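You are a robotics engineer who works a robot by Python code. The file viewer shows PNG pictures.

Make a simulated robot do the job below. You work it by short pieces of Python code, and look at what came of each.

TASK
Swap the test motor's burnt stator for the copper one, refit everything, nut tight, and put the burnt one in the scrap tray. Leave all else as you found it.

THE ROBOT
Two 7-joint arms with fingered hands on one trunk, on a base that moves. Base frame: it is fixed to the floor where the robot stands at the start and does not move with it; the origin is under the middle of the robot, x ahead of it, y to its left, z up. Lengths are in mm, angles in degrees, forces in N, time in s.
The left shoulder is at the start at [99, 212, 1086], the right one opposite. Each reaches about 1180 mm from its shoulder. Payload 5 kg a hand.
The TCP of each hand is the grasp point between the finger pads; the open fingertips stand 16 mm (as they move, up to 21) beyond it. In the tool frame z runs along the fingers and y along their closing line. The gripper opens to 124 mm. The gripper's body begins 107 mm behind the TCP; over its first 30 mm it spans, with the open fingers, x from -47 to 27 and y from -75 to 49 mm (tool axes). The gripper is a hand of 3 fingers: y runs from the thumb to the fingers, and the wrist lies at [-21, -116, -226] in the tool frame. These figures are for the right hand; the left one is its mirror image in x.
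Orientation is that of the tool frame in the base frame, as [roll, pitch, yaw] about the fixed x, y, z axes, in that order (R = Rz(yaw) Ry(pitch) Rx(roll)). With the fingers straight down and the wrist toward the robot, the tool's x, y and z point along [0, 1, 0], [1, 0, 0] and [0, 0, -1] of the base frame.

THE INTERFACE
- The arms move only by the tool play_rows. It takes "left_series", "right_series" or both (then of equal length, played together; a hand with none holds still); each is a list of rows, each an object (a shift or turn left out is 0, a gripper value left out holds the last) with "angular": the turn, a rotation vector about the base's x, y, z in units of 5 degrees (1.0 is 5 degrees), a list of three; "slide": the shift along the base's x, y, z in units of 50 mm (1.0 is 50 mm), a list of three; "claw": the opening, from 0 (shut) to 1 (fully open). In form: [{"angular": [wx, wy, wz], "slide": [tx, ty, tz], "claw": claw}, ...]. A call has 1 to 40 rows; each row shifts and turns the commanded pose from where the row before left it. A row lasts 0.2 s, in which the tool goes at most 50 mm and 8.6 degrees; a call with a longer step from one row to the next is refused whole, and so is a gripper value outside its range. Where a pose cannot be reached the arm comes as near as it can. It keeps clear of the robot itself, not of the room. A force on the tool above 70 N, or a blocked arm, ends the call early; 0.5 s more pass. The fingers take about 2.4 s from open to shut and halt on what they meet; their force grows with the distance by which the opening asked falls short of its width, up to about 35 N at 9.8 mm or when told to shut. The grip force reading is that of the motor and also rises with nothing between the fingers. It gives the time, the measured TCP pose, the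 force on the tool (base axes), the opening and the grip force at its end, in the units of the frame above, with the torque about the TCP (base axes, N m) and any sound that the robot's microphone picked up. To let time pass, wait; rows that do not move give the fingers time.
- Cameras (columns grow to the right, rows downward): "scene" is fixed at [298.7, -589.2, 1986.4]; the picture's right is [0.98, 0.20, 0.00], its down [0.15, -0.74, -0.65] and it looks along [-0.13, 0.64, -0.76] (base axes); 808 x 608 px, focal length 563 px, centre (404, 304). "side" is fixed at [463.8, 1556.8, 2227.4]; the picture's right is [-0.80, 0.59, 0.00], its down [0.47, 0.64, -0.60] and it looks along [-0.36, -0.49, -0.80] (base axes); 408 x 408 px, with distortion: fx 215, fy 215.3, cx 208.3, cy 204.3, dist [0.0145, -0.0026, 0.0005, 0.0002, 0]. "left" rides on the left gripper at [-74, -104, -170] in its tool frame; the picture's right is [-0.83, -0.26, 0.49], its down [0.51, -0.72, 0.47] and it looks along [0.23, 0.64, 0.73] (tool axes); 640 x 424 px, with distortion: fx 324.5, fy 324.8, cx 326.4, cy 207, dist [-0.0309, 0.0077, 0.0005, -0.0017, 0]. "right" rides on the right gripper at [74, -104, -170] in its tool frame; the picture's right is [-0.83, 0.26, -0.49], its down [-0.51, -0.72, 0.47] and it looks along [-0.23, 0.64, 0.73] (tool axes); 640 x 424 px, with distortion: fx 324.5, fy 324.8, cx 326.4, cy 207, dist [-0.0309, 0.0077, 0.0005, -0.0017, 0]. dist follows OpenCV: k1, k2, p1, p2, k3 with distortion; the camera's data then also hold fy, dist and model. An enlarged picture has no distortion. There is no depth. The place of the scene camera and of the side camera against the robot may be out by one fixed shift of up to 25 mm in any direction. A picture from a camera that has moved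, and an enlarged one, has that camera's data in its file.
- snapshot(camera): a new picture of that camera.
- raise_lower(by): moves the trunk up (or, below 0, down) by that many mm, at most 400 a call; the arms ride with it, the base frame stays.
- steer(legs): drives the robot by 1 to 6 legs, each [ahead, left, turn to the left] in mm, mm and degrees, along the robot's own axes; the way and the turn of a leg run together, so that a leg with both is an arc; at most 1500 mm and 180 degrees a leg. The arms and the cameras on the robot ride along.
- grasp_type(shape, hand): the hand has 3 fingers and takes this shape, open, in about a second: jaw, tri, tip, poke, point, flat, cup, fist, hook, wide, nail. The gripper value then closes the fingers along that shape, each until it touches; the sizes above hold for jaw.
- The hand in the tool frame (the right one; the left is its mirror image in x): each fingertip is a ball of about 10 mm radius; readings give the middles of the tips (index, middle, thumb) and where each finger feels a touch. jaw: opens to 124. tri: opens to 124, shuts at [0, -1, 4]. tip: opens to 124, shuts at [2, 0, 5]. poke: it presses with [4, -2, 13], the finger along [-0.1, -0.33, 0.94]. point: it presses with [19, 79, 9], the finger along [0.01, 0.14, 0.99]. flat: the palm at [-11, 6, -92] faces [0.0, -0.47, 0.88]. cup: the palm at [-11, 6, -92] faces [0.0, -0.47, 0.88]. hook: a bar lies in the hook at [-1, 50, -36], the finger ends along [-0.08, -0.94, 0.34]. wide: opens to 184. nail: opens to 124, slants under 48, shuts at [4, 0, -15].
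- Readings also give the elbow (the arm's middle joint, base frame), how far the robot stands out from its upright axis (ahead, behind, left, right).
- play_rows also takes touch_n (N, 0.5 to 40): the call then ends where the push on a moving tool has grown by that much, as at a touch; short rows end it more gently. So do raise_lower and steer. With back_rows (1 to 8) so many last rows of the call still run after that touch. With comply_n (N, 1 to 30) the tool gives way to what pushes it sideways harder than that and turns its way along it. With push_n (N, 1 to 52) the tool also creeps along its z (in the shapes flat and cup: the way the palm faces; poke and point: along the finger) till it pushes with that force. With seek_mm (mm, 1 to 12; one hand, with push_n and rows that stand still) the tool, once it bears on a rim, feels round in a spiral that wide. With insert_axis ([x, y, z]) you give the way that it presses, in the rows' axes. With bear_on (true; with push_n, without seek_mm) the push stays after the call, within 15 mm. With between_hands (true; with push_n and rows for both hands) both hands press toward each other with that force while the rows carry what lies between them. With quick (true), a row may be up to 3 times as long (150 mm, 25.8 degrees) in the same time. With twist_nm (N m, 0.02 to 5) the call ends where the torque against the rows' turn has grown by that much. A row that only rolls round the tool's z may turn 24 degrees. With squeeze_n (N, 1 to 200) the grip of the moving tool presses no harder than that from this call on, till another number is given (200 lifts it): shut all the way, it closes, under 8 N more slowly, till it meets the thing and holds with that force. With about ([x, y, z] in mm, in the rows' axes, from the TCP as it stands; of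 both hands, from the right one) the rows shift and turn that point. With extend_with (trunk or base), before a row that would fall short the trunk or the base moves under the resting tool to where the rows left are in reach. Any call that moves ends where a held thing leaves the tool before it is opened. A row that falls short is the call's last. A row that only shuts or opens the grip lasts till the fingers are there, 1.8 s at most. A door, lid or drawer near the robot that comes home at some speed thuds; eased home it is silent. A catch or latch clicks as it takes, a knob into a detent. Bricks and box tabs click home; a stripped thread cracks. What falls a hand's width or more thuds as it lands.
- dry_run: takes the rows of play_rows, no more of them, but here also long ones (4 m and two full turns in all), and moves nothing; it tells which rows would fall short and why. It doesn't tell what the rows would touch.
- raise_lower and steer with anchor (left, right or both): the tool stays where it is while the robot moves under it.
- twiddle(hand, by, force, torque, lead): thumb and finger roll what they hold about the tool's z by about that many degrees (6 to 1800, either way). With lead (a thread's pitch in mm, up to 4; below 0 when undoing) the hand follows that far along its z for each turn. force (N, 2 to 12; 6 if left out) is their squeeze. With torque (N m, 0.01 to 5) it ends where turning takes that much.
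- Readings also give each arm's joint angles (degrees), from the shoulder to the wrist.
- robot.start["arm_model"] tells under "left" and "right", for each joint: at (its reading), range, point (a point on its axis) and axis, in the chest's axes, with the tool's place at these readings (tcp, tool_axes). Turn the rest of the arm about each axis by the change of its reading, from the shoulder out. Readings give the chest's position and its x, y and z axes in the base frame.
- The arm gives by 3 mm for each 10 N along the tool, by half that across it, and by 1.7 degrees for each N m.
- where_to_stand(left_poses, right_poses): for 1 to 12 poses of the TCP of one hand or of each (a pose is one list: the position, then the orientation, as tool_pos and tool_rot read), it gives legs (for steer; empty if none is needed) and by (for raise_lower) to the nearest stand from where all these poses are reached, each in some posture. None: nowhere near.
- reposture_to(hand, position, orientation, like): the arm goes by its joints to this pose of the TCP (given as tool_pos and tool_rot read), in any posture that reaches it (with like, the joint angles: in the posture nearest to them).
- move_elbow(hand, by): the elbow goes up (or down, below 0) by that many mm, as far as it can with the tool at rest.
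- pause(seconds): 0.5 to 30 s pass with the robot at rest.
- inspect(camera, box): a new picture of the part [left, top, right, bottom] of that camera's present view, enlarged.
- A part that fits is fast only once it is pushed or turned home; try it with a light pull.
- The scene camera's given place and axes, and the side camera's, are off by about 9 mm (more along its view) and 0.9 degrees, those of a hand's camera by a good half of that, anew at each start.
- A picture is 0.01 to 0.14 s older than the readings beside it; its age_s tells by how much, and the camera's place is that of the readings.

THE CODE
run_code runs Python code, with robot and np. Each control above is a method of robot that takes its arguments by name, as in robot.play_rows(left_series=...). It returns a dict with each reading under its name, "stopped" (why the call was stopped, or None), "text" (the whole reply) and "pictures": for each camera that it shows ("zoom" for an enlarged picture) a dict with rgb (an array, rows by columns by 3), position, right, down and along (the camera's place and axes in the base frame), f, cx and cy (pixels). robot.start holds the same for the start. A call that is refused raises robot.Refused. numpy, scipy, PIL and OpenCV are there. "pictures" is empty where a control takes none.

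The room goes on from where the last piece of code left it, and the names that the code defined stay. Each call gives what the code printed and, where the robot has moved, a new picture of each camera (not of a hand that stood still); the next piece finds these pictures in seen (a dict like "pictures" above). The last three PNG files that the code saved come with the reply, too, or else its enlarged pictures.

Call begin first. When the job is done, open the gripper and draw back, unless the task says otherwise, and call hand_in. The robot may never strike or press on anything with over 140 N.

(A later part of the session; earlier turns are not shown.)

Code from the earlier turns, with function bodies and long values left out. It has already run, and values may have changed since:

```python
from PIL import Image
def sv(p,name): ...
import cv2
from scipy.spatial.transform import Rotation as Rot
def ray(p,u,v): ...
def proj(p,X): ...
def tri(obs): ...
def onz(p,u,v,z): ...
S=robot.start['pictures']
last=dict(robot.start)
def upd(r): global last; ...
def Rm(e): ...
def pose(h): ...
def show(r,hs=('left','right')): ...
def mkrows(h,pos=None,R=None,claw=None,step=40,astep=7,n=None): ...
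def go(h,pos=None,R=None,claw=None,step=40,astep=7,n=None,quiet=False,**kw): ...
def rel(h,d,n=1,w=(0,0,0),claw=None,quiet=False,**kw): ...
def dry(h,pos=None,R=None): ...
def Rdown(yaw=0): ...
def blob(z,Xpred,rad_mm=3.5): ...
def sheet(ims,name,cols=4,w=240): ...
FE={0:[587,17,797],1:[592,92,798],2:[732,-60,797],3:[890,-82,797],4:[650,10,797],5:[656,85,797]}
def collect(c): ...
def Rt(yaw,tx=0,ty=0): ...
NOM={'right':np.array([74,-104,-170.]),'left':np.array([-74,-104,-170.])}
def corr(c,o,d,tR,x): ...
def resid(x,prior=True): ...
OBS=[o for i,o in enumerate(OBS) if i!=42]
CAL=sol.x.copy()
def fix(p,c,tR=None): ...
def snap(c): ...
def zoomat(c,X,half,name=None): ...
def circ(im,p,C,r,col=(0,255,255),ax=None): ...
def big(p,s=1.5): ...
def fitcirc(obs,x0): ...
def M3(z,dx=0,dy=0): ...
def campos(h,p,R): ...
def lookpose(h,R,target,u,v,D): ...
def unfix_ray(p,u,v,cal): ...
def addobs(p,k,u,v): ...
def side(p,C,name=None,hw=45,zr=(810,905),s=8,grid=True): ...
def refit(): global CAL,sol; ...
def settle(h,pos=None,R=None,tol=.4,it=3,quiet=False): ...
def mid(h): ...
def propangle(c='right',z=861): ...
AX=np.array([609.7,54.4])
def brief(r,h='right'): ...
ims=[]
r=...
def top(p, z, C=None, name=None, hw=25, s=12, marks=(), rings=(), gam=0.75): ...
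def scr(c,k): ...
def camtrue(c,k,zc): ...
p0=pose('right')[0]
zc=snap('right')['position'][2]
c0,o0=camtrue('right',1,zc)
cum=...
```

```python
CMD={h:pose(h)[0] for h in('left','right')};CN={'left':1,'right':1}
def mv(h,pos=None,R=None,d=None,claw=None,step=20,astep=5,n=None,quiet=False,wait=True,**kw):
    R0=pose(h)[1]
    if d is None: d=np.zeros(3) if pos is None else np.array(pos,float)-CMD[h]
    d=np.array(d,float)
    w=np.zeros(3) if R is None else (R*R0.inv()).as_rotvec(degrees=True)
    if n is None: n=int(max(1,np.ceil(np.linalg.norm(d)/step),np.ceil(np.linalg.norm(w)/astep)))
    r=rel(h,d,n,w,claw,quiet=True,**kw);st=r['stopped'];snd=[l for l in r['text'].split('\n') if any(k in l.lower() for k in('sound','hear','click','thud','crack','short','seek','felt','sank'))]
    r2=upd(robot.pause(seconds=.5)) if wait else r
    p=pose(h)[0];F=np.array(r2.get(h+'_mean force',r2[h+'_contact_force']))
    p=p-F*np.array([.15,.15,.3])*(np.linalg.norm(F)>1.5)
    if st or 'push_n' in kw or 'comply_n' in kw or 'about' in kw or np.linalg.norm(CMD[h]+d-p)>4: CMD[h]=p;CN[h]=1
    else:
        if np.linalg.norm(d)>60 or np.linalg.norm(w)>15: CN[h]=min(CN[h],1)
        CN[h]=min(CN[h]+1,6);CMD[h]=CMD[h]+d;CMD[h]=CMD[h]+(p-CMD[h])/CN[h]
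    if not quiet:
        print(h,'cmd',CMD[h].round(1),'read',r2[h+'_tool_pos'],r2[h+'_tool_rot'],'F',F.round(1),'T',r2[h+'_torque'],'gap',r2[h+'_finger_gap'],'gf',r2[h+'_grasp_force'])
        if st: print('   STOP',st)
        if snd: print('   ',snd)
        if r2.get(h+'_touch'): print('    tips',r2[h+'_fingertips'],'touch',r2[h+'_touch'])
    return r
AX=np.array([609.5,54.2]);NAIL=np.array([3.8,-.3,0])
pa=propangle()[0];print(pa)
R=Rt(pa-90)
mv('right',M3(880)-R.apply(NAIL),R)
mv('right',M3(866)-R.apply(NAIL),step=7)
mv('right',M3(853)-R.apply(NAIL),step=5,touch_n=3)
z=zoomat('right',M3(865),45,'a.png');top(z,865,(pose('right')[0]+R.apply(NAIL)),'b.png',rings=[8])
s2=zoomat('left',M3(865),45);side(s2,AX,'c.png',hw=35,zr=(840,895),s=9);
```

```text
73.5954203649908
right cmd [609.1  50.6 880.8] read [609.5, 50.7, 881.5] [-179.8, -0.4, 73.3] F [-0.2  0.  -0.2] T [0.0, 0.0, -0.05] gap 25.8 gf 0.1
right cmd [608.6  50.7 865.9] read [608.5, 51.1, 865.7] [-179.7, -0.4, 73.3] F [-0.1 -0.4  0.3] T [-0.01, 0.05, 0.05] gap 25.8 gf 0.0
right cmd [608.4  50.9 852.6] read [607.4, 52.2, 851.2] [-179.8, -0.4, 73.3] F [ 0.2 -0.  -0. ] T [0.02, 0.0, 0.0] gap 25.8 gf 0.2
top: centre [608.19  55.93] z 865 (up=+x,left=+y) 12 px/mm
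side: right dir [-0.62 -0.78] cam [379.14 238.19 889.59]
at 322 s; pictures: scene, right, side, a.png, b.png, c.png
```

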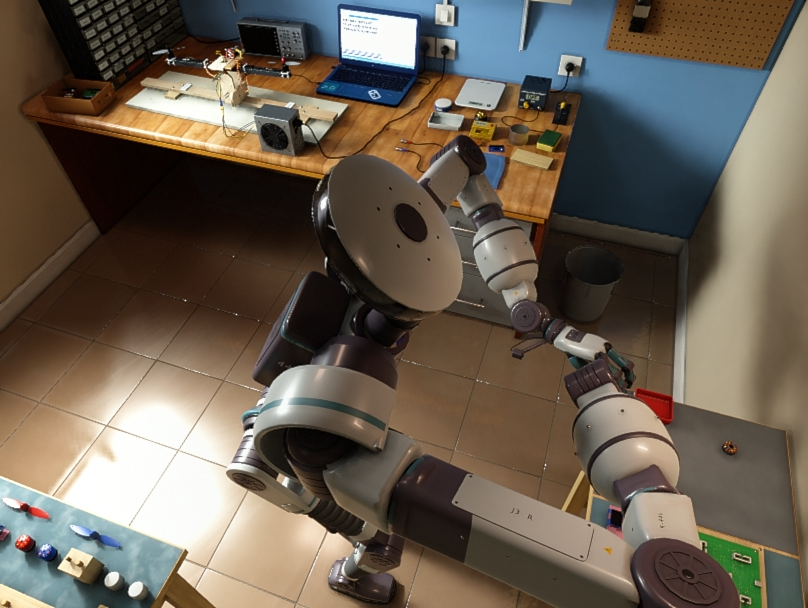

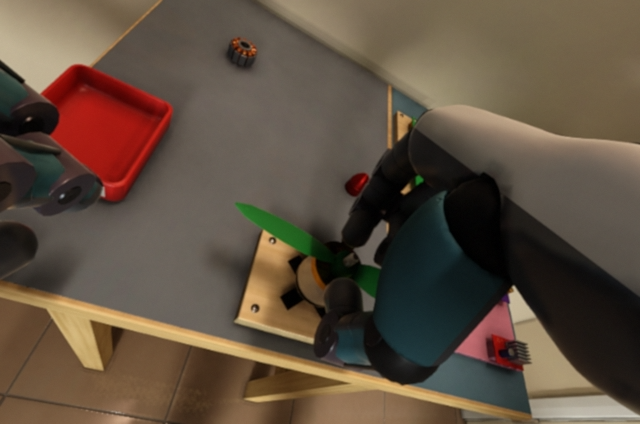

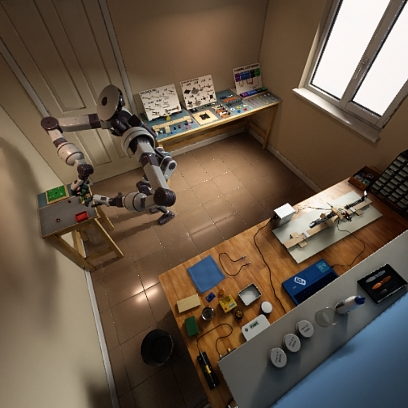

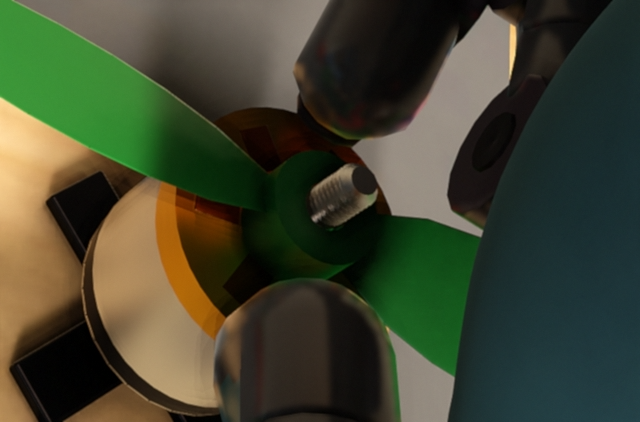

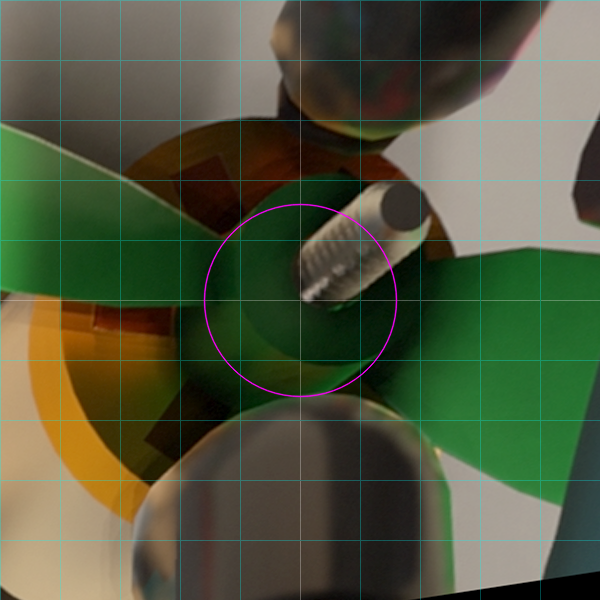

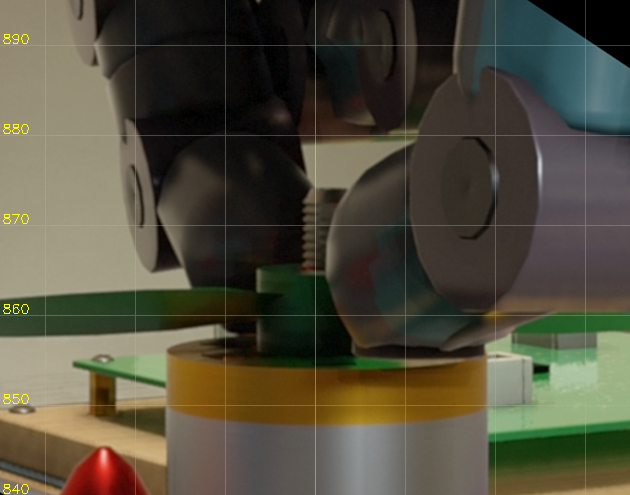

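```python
for c in('left','right'):
    a=np.array([o['tR'].inv().apply(o['o']-o['tp']) for o in OBS if o['c']==c]);print(c,a.mean(0),a.std(0))
    p=robot.snapshot(camera=c)['pictures'][c];tR=pose(c)[1]
    print([tR.inv().apply(p[k]).round(4).tolist() for k in('right','down','along')])
    print([Rm(robot.start[c+'_tool_rot']).inv().apply(S[c][k]).round(4).tolist() for k in('right','down','along')])
CAMT={c:np.mean([o['tR'].inv().apply(o['o']-o['tp']) for o in OBS if o['c']==c],0) for c in('left','right')}
def fix(p,c,tR=None):
    if p.get('fixed'): return p
    tp,tR=pose(c);q=CAL[:6] if c=='right' else CAL[6:12]
    D=tR*Rot.from_rotvec(q[3:],degrees=True)*tR.inv()
    if np.linalg.norm(CMD[c]-tp)<3: tp=(CMD[c]*.6+tp*.4)
    p=dict(p);p['position']=tp+tR.apply(CAMT[c]+q[:3])
    for k in('right','down','along'): p[k]=D.apply(np.array(p[k],float))
    p['fixed']=True;p['c']=c;p['tp'],p['tR']=tp,tR
    return p
z=zoomat('right',M3(865),45);im=big(z);I=im['rgb']
for t in np.array(last['right_fingertips'])[[0,2]]: circ(I,im,z['tp']+z['tR'].apply(t),9.5,ax=[im['right'],im['down']])
circ(I,im,M3(865),8,(255,0,255));circ(I,im,M3(874),2,(255,0,255));circ(I,im,M3(855.5),17.75,(255,0,255))
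Image.fromarray(I).save('a.png');print(z['tp']+z['tR'].apply(NAIL))
```

```text
left [ -61.81 -110.44 -171.85] [44.01 21.29  5.37]
[[-0.831, -0.2606, 0.4915], [0.5062, -0.7205, 0.474], [0.2305, 0.6427, 0.7307]]
[[-0.8318, -0.2598, 0.4903], [0.504, -0.7236, 0.4715], [0.2324, 0.6394, 0.7329]]
right [  90.19 -106.61 -167.39] [57.81 10.67 11.18]
[[-0.83, 0.2612, -0.493], [-0.507, -0.7218, 0.4711], [-0.2328, 0.6409, 0.7316]]
[[-0.83, 0.2629, -0.492], [-0.5083, -0.7194, 0.4733], [-0.2295, 0.6429, 0.7307]]
[608.8   55.15 852.04]
at 322 s; pictures: a.png
```

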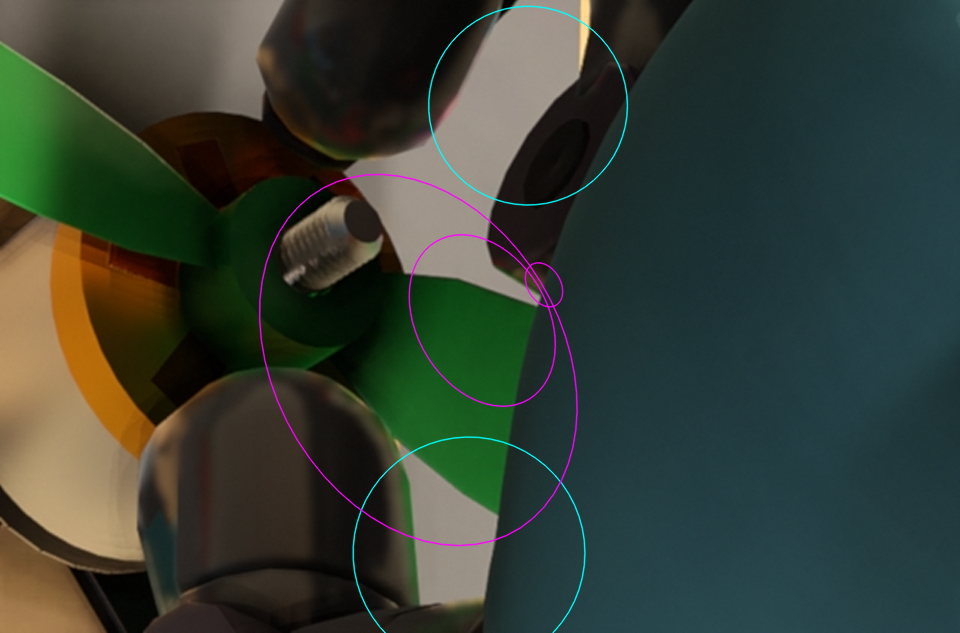

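```python
CAMT={}
for c in('left','right'):
    a=np.array([o['tR'].inv().apply(o['o']-o['tp']) for o in OBS[:42] if o['c']==c]);print(c,a.mean(0),a.std(0));CAMT[c]=NOM[c]+(a.mean(0)-NOM[c])*.7
p=robot.snapshot(camera='right')['pictures']['right'];z=robot.inspect(camera='right',box=[100,100,190,160])['pictures']['zoom']
print(p['along'],z['along'],z['cx'],z['cy'],z['f'])
al=np.array([-0.2313,0.6420,0.7310]);al/=np.linalg.norm(al);rt=np.array([-0.8305,0.2612,-0.4920]);rt-=al*(al@rt);rt/=np.linalg.norm(rt);dn=np.cross(al,rt);print(rt,dn,al)
AXT={'right':np.array([rt,dn,al]),'left':np.array([rt*[1,-1,-1],dn*[-1,1,1],al*[-1,1,1]])}
def fix(p,c,base=None):
    if p.get('fixed'): return p
    tp,tR=pose(c);q=CAL[:6] if c=='right' else CAL[6:12]
    b=p if base is None else base
    B=np.array([b[k] for k in('right','down','along')],float)
    N=(tR*Rot.from_rotvec(q[3:],degrees=True)).apply(AXT[c])
    D=Rot.align_vectors(N,B)[0]
    if np.linalg.norm(CMD[c]-tp)<3: tp=(CMD[c]*.6+tp*.4)
    p=dict(p);p['position']=tp+tR.apply(CAMT[c]+q[:3])
    for k in('right','down','along'): p[k]=D.apply(np.array(p[k],float))
    p['fixed']=True;p['c']=c;p['tp'],p['tR']=tp,tR
    return p
def zoomat(c,X,half,name=None):
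    b=robot.snapshot(camera=c)['pictures'][c];p=fix(b,c);u,v=proj(p,X)
    H,W=p['rgb'].shape[:2];hw=half*W/H
    u=np.clip(u,hw,W-hw);v=np.clip(v,half,H-half)
    z=fix(robot.inspect(camera=c,box=[int(u-hw),int(v-half),int(u+hw),int(v+half)])['pictures']['zoom'],c,b)
    if name: sv(z,name)
    return z
def overlay(z,circs,name,tips=True,s=1.5):
    im=big(z,s);I=im['rgb']=(255*(im['rgb']/255.)**.7).astype(np.uint8)
    if tips:
        for t in np.array(last[z['c']+'_fingertips'])[[0,2]]: circ(I,im,z['tp']+z['tR'].apply(t),9.5,ax=[im['right'],im['down']])
    for C,r_ in circs: circ(I,im,C,r_,(255,0,255))
    if name: Image.fromarray(I).save(name)
    return I
z=zoomat('right',M3(865),45);overlay(z,[(M3(865),8),(M3(874),2),(M3(855.5),17.75)],'a.png');print(z['tp']+z['tR'].apply(NAIL))
```

```text
left [ -74.74 -103.91 -170.18] [0.92 0.69 1.01]
right [  73.14 -103.49 -170.67] [1.12 1.43 1.  ]
[ 0.55 -0.4  -0.74] [ 0.55 -0.4  -0.74] 1580.9 747.4 2235.0
[-0.83  0.26 -0.49] [-0.51 -0.72  0.47] [-0.23  0.64  0.73]
[608.8   55.15 852.04]
at 322 s; pictures: a.png
```

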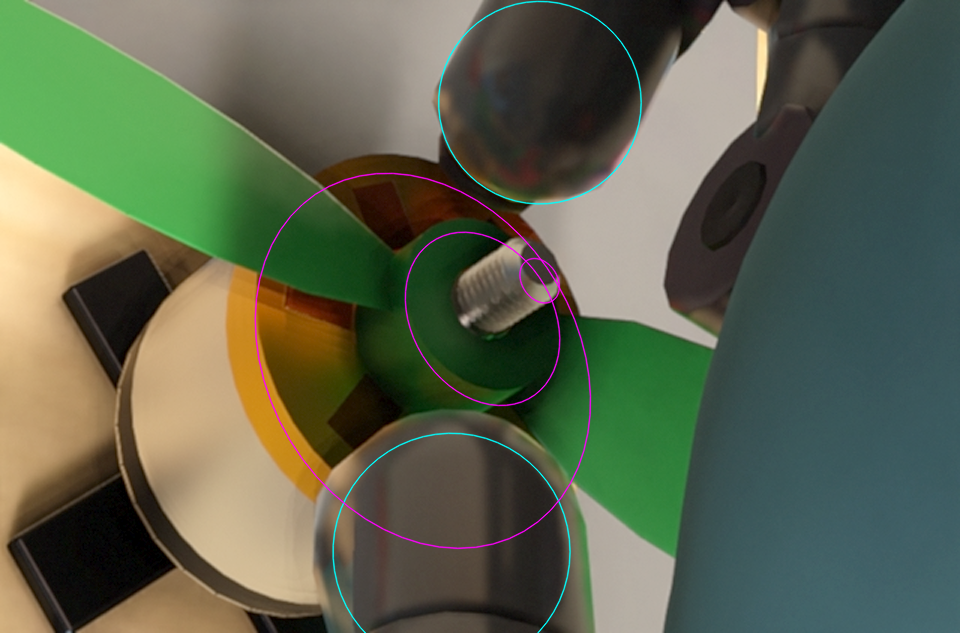

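```python
mv('right',d=[1.4,-.4,0],n=1)
mv('right',d=[0,0,-5],n=8,touch_n=2)
r=mv('right',d=[0,0,0],n=6,claw=0.0,squeeze_n=6)
z=zoomat('right',M3(865),45);overlay(z,[],'a.png',tips=False)
s2=zoomat('left',M3(865),45);side(s2,AX,'c.png',hw=35,zr=(840,895),s=9);
```

```text
right cmd [609.6  50.2 852.6] read [608.8, 49.2, 852.6] [-179.7, -0.4, 73.3] F [-0.3  0.  -0.2] T [0.0, 0.02, -0.01] gap 25.8 gf 0.1
right cmd [609.   50.2 849.7] read [609.1, 50.2, 850.1] [-179.7, -0.4, 73.3] F [ 0.3 -0.3  1.5] T [0.05, 0.04, 0.0] gap 26.2 gf 0.1
   STOP stopped in row 8 (right hand): the force on the tool changed by as much as was asked; the commanded pose now lies on the row's line, as far along as the tool got
    tips [[4.3, 23.3, -15.1], [-13.3, -3.6, -57.4], [2.5, -23.3, -17.0]] touch [None, None, [-1.7, -15.6, -5.6]]
right cmd [608.7  50.2 849.6] read [608.6, 49.8, 849.6] [-179.8, -0.4, 73.3] F [ 2.  -1.9  0.4] T [0.03, 0.0, -0.01] gap 20.6 gf 6.1
    tips [[5.2, 21.5, -14.1], [-13.4, -3.6, -71.1], [2.4, -18.1, -16.9]] touch [[-1.2, 14.4, -5.9], None, [4.9, -8.8, -15.0]]
side: right dir [-0.63 -0.78] cam [380.2  238.82 889.88]
at 328 s; pictures: scene, right, side, a.png, c.png
```

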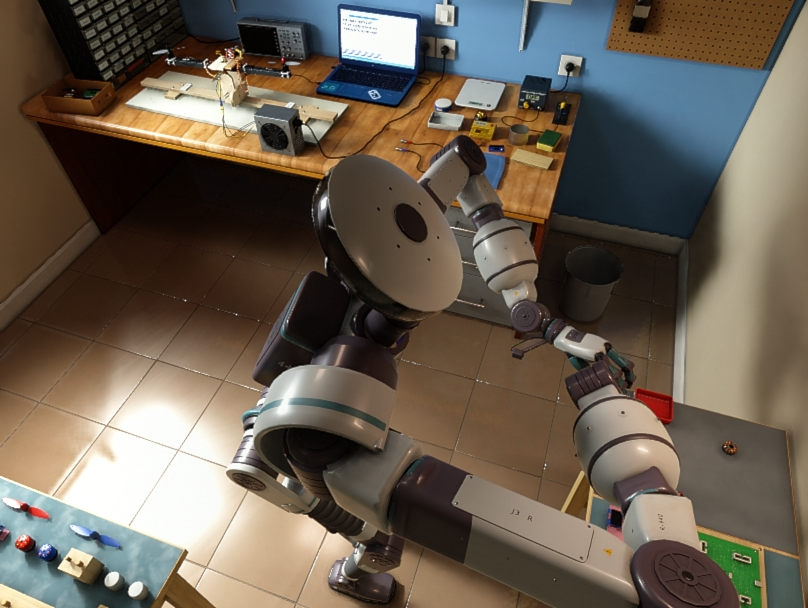

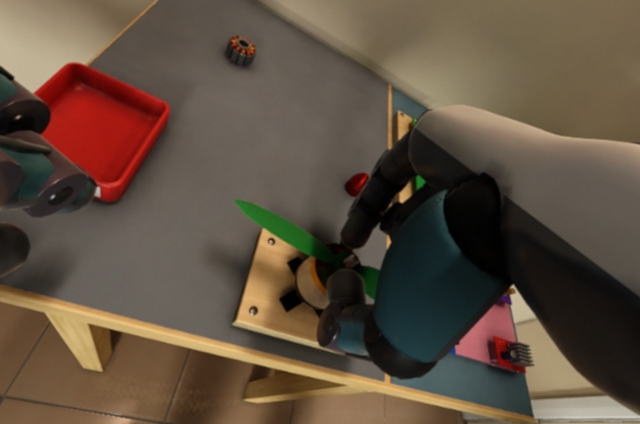

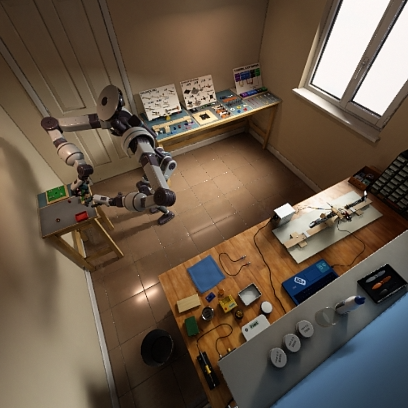

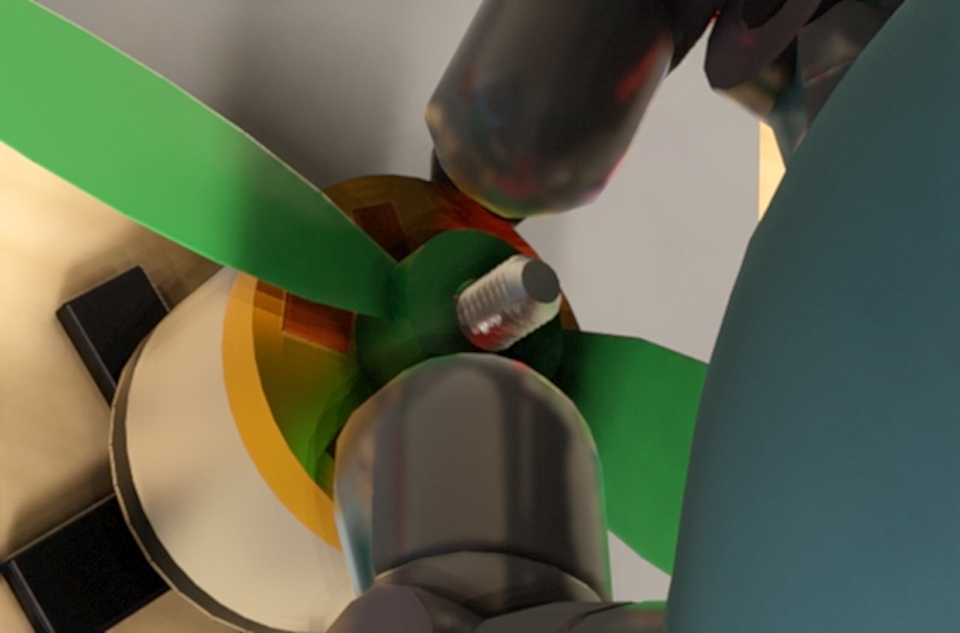

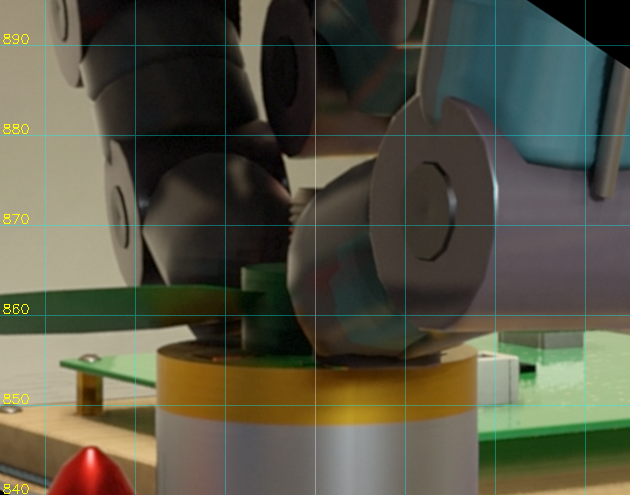

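```python
mv('right',d=[0,0,0.9],n=2)
r=mv('right',d=[0,0,0],n=6,claw=0.0,squeeze_n=7)
z=zoomat('right',M3(865),45);overlay(z,[],'a.png',tips=False)
s2=zoomat('left',M3(865),45);side(s2,AX,'c.png',hw=35,zr=(840,895),s=9);
```

```text
right cmd [608.6  50.1 850.3] read [608.7, 49.9, 850.1] [-179.8, -0.4, 73.3] F [ 1.1 -1.   0.8] T [0.0, 0.01, 0.0] gap 20.3 gf 2.4
    tips [[5.2, 21.5, -14.1], [-13.4, -3.8, -67.8], [2.4, -18.1, -16.9]] touch [[-0.8, 15.1, -5.8], None, [3.6, -11.8, -11.7]]
right cmd [610.2  49.5 851.2] read [610.4, 49.3, 851.5] [-179.8, -0.4, 73.3] F [ 1.6 -1.   0.9] T [-0.04, -0.03, -0.01] gap 19.4 gf 7.4
   STOP stopped in row 6 (right hand): the held thing left the tool; the commanded pose is now the measured one
    tips [[4.8, 20.5, -14.1], [-12.7, -3.3, -70.9], [2.4, -18.1, -16.9]] touch [[2.5, 15.6, -5.4], None, [5.2, -9.5, -14.9]]
side: right dir [-0.63 -0.78] cam [380.2  238.9  889.84]
at 335 s; pictures: scene, side, a.png, c.png
```

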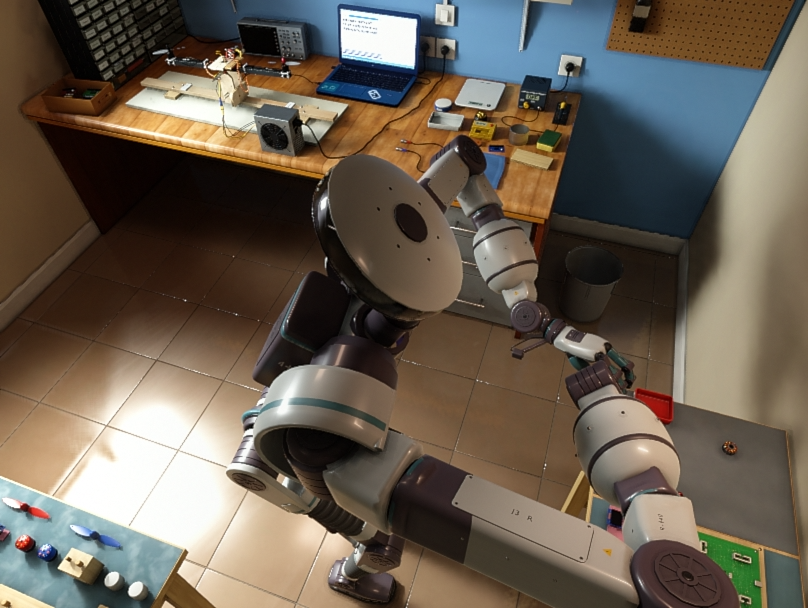

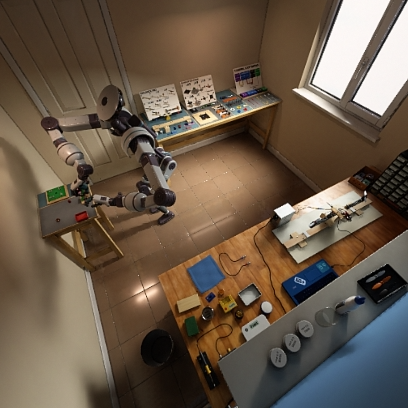

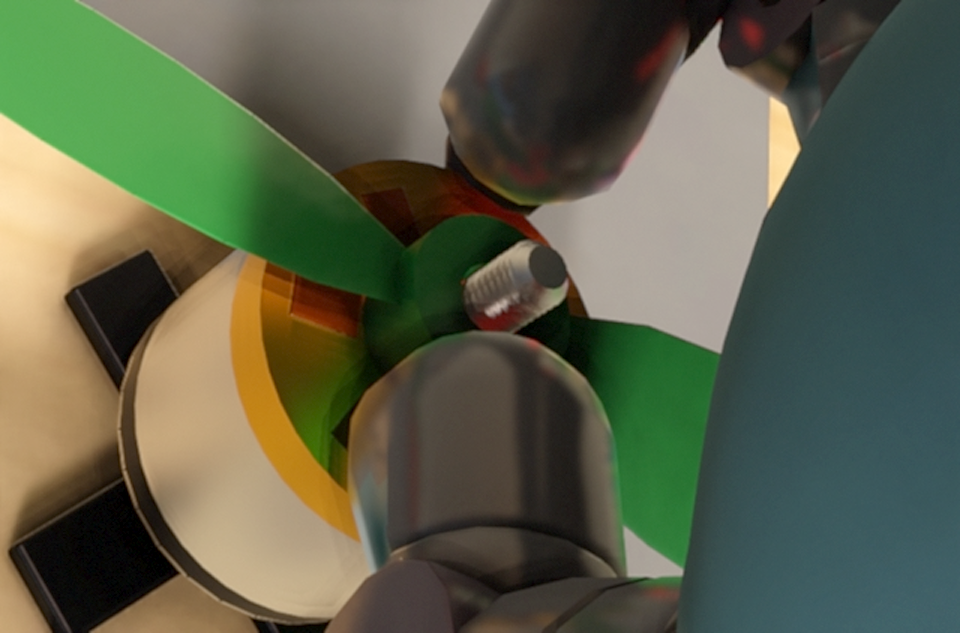

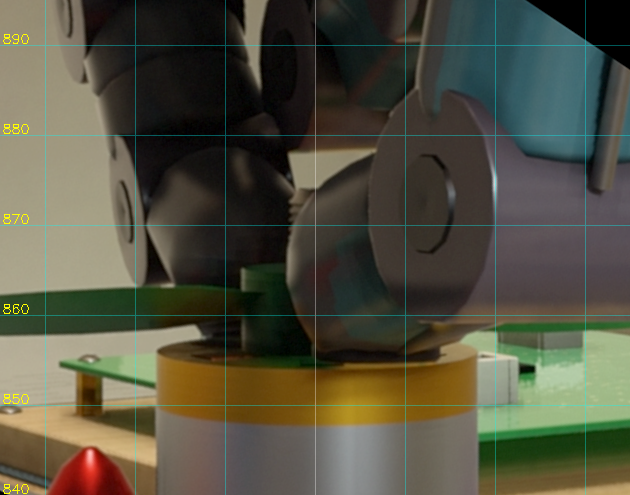

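```python
mv('right',d=[0,0,0],n=2,claw=0.18)
mv('right',d=[-1.0,.6,0.6],n=2)
r=mv('right',d=[0,0,0],n=8,claw=0.0,squeeze_n=7)
z=zoomat('right',M3(865),45);overlay(z,[],'a.png',tips=False)
s2=zoomat('left',M3(865),45);side(s2,AX,'c.png',hw=35,zr=(840,895),s=9);
```

```text
right cmd [610.3  49.6 851. ] read [610.5, 49.7, 850.7] [-179.8, -0.4, 73.3] F [-0.6  0.2 -0.1] T [-0.01, 0.02, 0.0] gap 20.6 gf 0.1
right cmd [609.4  50.2 851.3] read [609.9, 50.2, 850.7] [-179.7, -0.4, 73.3] F [ 2.  -0.3  0.2] T [0.02, 0.0, 0.0] gap 21.9 gf 0.1
    tips [[3.8, 21.6, -14.0], [-12.7, -3.3, -70.9], [3.3, -19.1, -17.0]] touch [[0.4, 15.6, -6.7], None, None]
right cmd [609.6  50.2 851.1] read [610.5, 49.9, 850.8] [-179.8, -0.4, 73.3] F [ 2.7 -1.1  0. ] T [-0.02, -0.05, 0.0] gap 20.6 gf 6.5
    tips [[4.6, 22.3, -13.7], [-12.8, -2.9, -71.1], [2.6, -16.7, -16.7]] touch [[1.7, 14.8, -5.7], None, [5.5, -8.5, -15.0]]
side: right dir [-0.63 -0.78] cam [380.24 238.86 889.84]
at 345 s; pictures: scene, side, a.png, c.png
```

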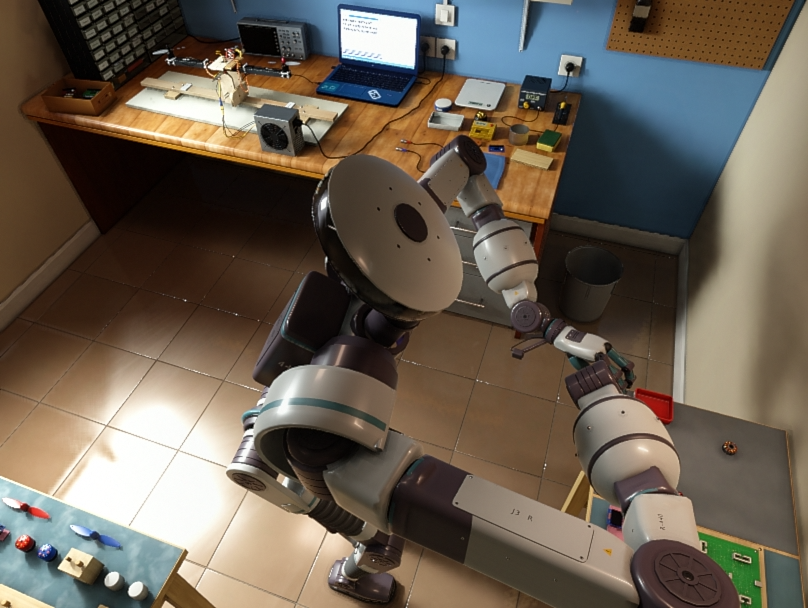

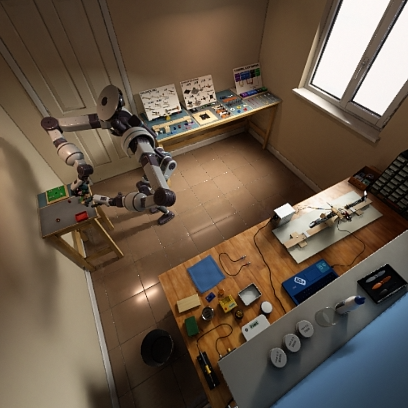

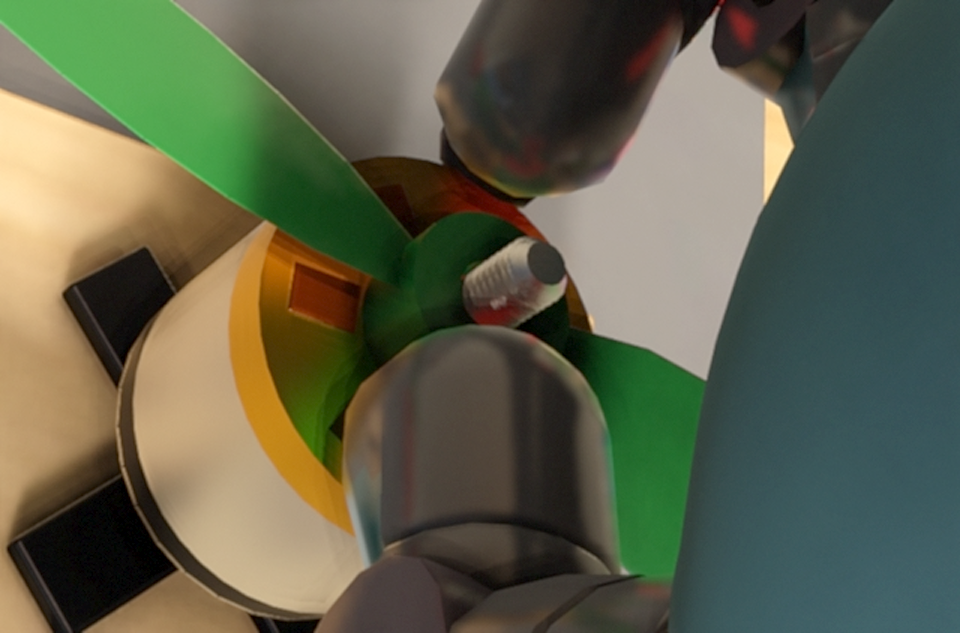

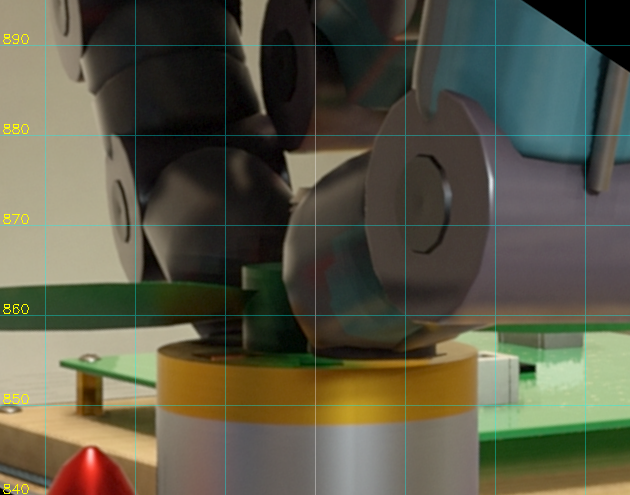

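```python
mv('right',d=[0,0,0],n=2,claw=0.2)
mv('right',d=[-.4,.6,3.0],n=2)
mv('right',d=[0,0,0],n=3,claw=0.15)
mv('right',d=[0,0,-5],n=10,touch_n=1.5)
r=mv('right',d=[0,0,0],n=8,claw=0.0,squeeze_n=7)
z=zoomat('right',M3(865),45);overlay(z,[],'a.png',tips=False)
s2=zoomat('left',M3(865),45);side(s2,AX,'c.png',hw=35,zr=(840,895),s=9);
```

```text
right cmd [609.5  50.3 851.2] read [609.0, 50.9, 851.2] [-179.7, -0.4, 73.3] F [0.2 0.2 0.3] T [0.01, -0.02, -0.01] gap 24.9 gf 0.1
right cmd [608.9  50.9 853.9] read [608.3, 50.8, 852.4] [-179.8, -0.4, 73.3] F [ 0.3 -0.3 -0.3] T [0.04, 0.0, 0.01] gap 25.0 gf 0.0
right cmd [608.8  50.9 853.6] read [608.3, 50.8, 852.4] [-179.7, -0.4, 73.3] F [-0.2  0.2 -0.2] T [0.0, 0.01, -0.01] gap 18.3 gf 0.0
right cmd [607.2  51.2 850. ] read [607.2, 51.3, 850.6] [180.0, -0.4, 73.2] F [-0.2  0.5  1.9] T [0.01, -0.08, 0.03] gap 17.7 gf 0.1
   STOP stopped in row 9 (right hand): the force on the tool changed by as much as was asked; the commanded pose now lies on the row's line, as far along as the tool got
    tips [[5.3, 19.4, -14.1], [-13.0, -4.9, -56.0], [3.0, -20.7, -15.9]] touch [[10.0, 12.4, -4.5], None, None]
right cmd [607.3  51.2 849.9] read [607.7, 51.1, 850.3] [-179.9, -0.2, 73.3] F [ 1.9 -0.1  1.7] T [-0.01, -0.03, 0.0] gap 9.6 gf 6.7
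    tips [[5.5, 13.9, -13.0], [-13.4, -3.0, -71.4], [3.4, -16.5, -16.9]] touch [[4.4, 6.8, -9.9], None, [3.6, -8.0, -14.2]]
side: right dir [-0.63 -0.78] cam [380.16 238.86 889.88]
at 358 s; pictures: scene, right, side, a.png, c.png
```

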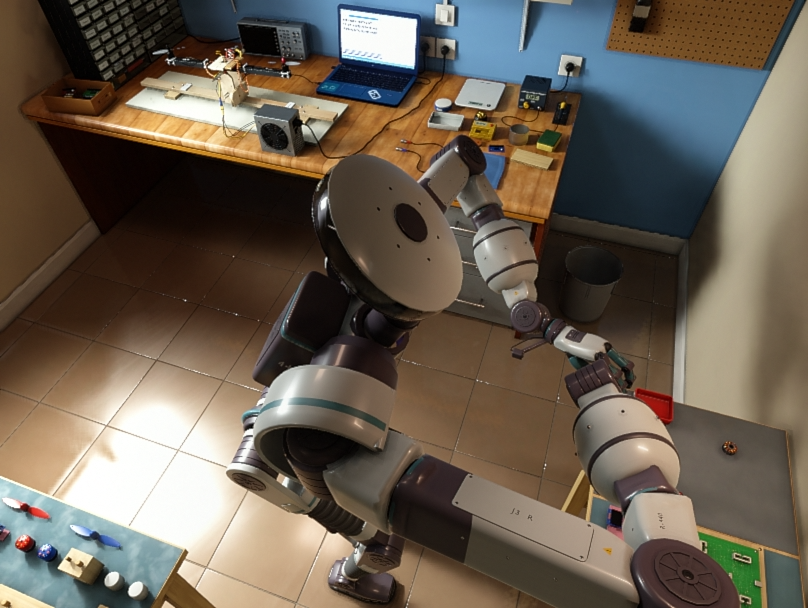

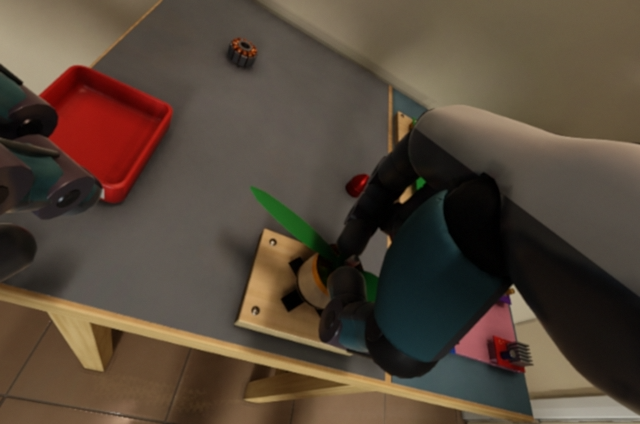

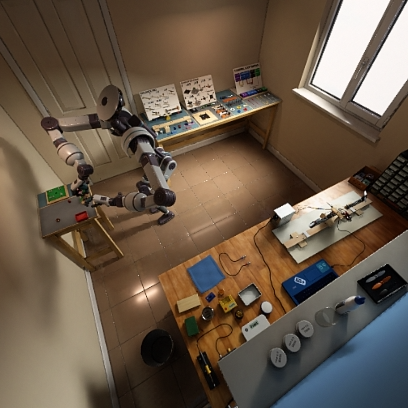

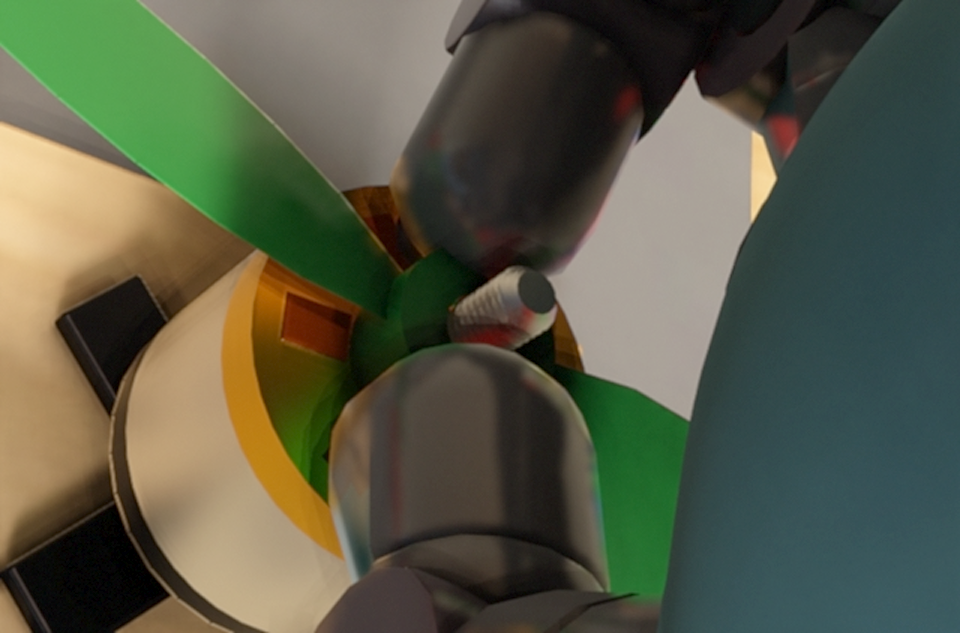

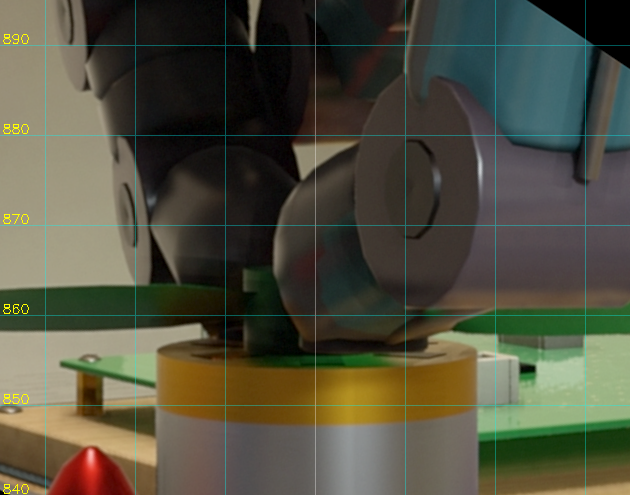

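```python
PG=(CMD['right'].copy(),pose('right')[1]);print(propangle())
mv('right',d=[.4,0,4],n=4)
s2=zoomat('left',M3(865),75);i0=side(s2,AX,hw=65,zr=(845,905),s=7.5)
mv('right',d=[0,0,6],n=4)
s2=zoomat('left',M3(865),75);i1=side(s2,AX,hw=65,zr=(845,905),s=7.5)
sheet([i0,i1],'a.png',1,975)
```

```text
(np.float64(62.59585668675982), 312)
right cmd [608.   51.3 854.2] read [608.6, 51.6, 854.8] [-179.9, -0.2, 73.3] F [-0.6 -0.7 -0.2] T [-0.01, 0.0, 0.01] gap 9.5 gf 7.2
    tips [[5.5, 13.9, -13.0], [-13.4, -3.0, -71.4], [3.4, -16.5, -16.9]] touch [[3.7, 6.9, -11.8], None, [4.6, -7.4, -14.3]]
right cmd [608.1  51.4 860.4] read [608.5, 51.5, 860.8] [-179.8, -0.2, 73.3] F [ 0.6 -0.  -0.1] T [0.0, -0.02, 0.01] gap 9.5 gf 7.0
    tips [[5.5, 13.9, -13.0], [-13.4, -3.0, -71.4], [3.4, -16.5, -16.9]] touch [[3.7, 7.4, -12.4], None, [4.3, -7.6, -13.7]]
at 361 s; pictures: scene, right, side, a.png
```

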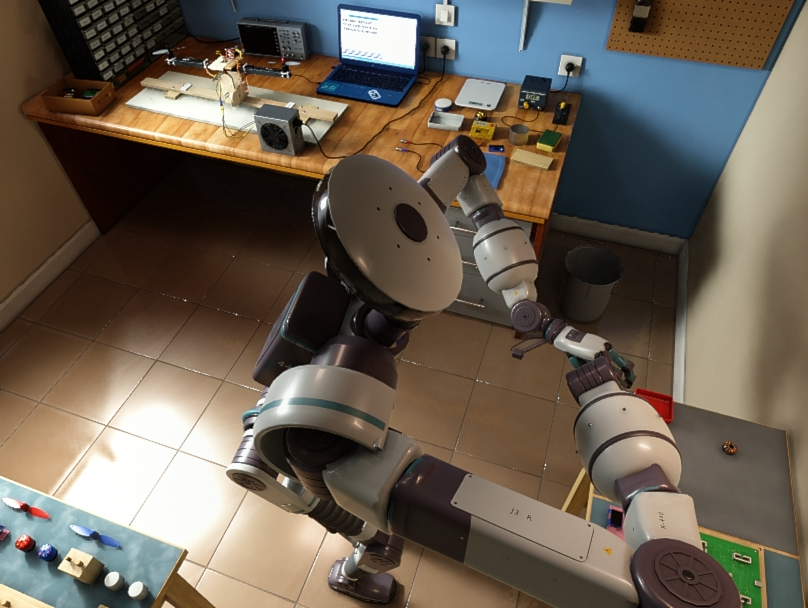

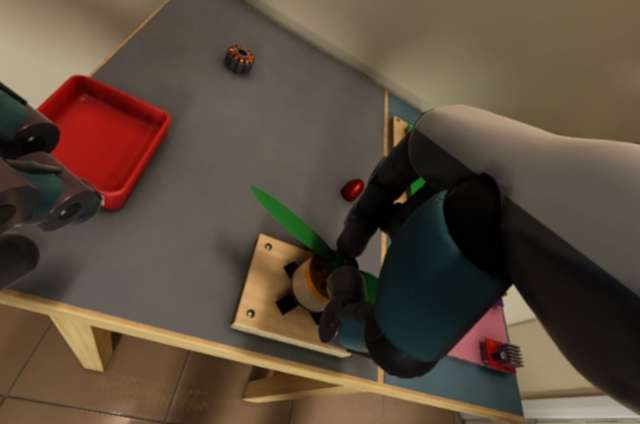

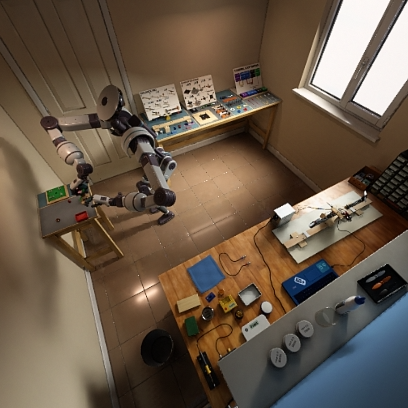

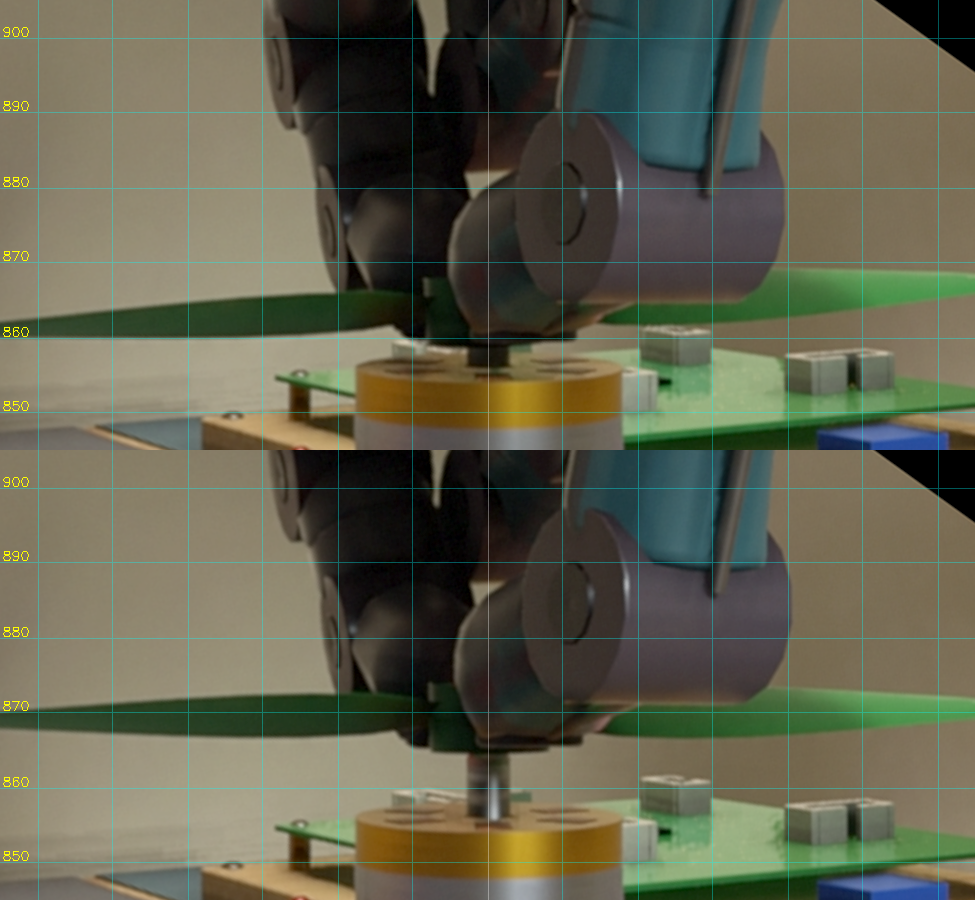

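```python
mv('right',d=[0,0,14],n=8)
s2=zoomat('left',M3(875),80);i0=side(s2,AX,hw=75,zr=(850,910),s=6.5)
mv('right',d=[0,0,25],n=4)
s2=zoomat('left',M3(895),80);i1=side(s2,AX,hw=75,zr=(870,930),s=6.5)
sheet([i0,i1],'a.png',1,975)
z=zoomat('right',CMD['right']+[0,0,14],40);overlay(z,[],'b.png',tips=False);PZ=z
```

```text
right cmd [608.4  51.3 874.7] read [609.7, 51.0, 875.9] [-179.9, -0.2, 73.3] F [-0.1 -0.2  0.1] T [0.0, -0.03, 0.0] gap 9.9 gf 7.0
    tips [[6.5, 14.6, -15.1], [-13.4, -3.0, -71.4], [4.7, -17.1, -17.3]] touch [[3.5, 6.0, -11.0], None, [3.6, -9.4, -13.0]]
right cmd [608.6  51.2 899.6] read [609.3, 50.7, 899.4] [-179.9, -0.3, 73.3] F [-0.1 -0.2  0.2] T [-0.02, 0.01, 0.01] gap 9.9 gf 6.5
    tips [[6.5, 14.6, -15.1], [-13.4, -3.0, -71.4], [4.7, -17.1, -17.3]] touch [[2.5, 5.9, -10.8], None, [4.2, -9.5, -12.7]]
at 365 s; pictures: scene, right, side, a.png, b.png
```

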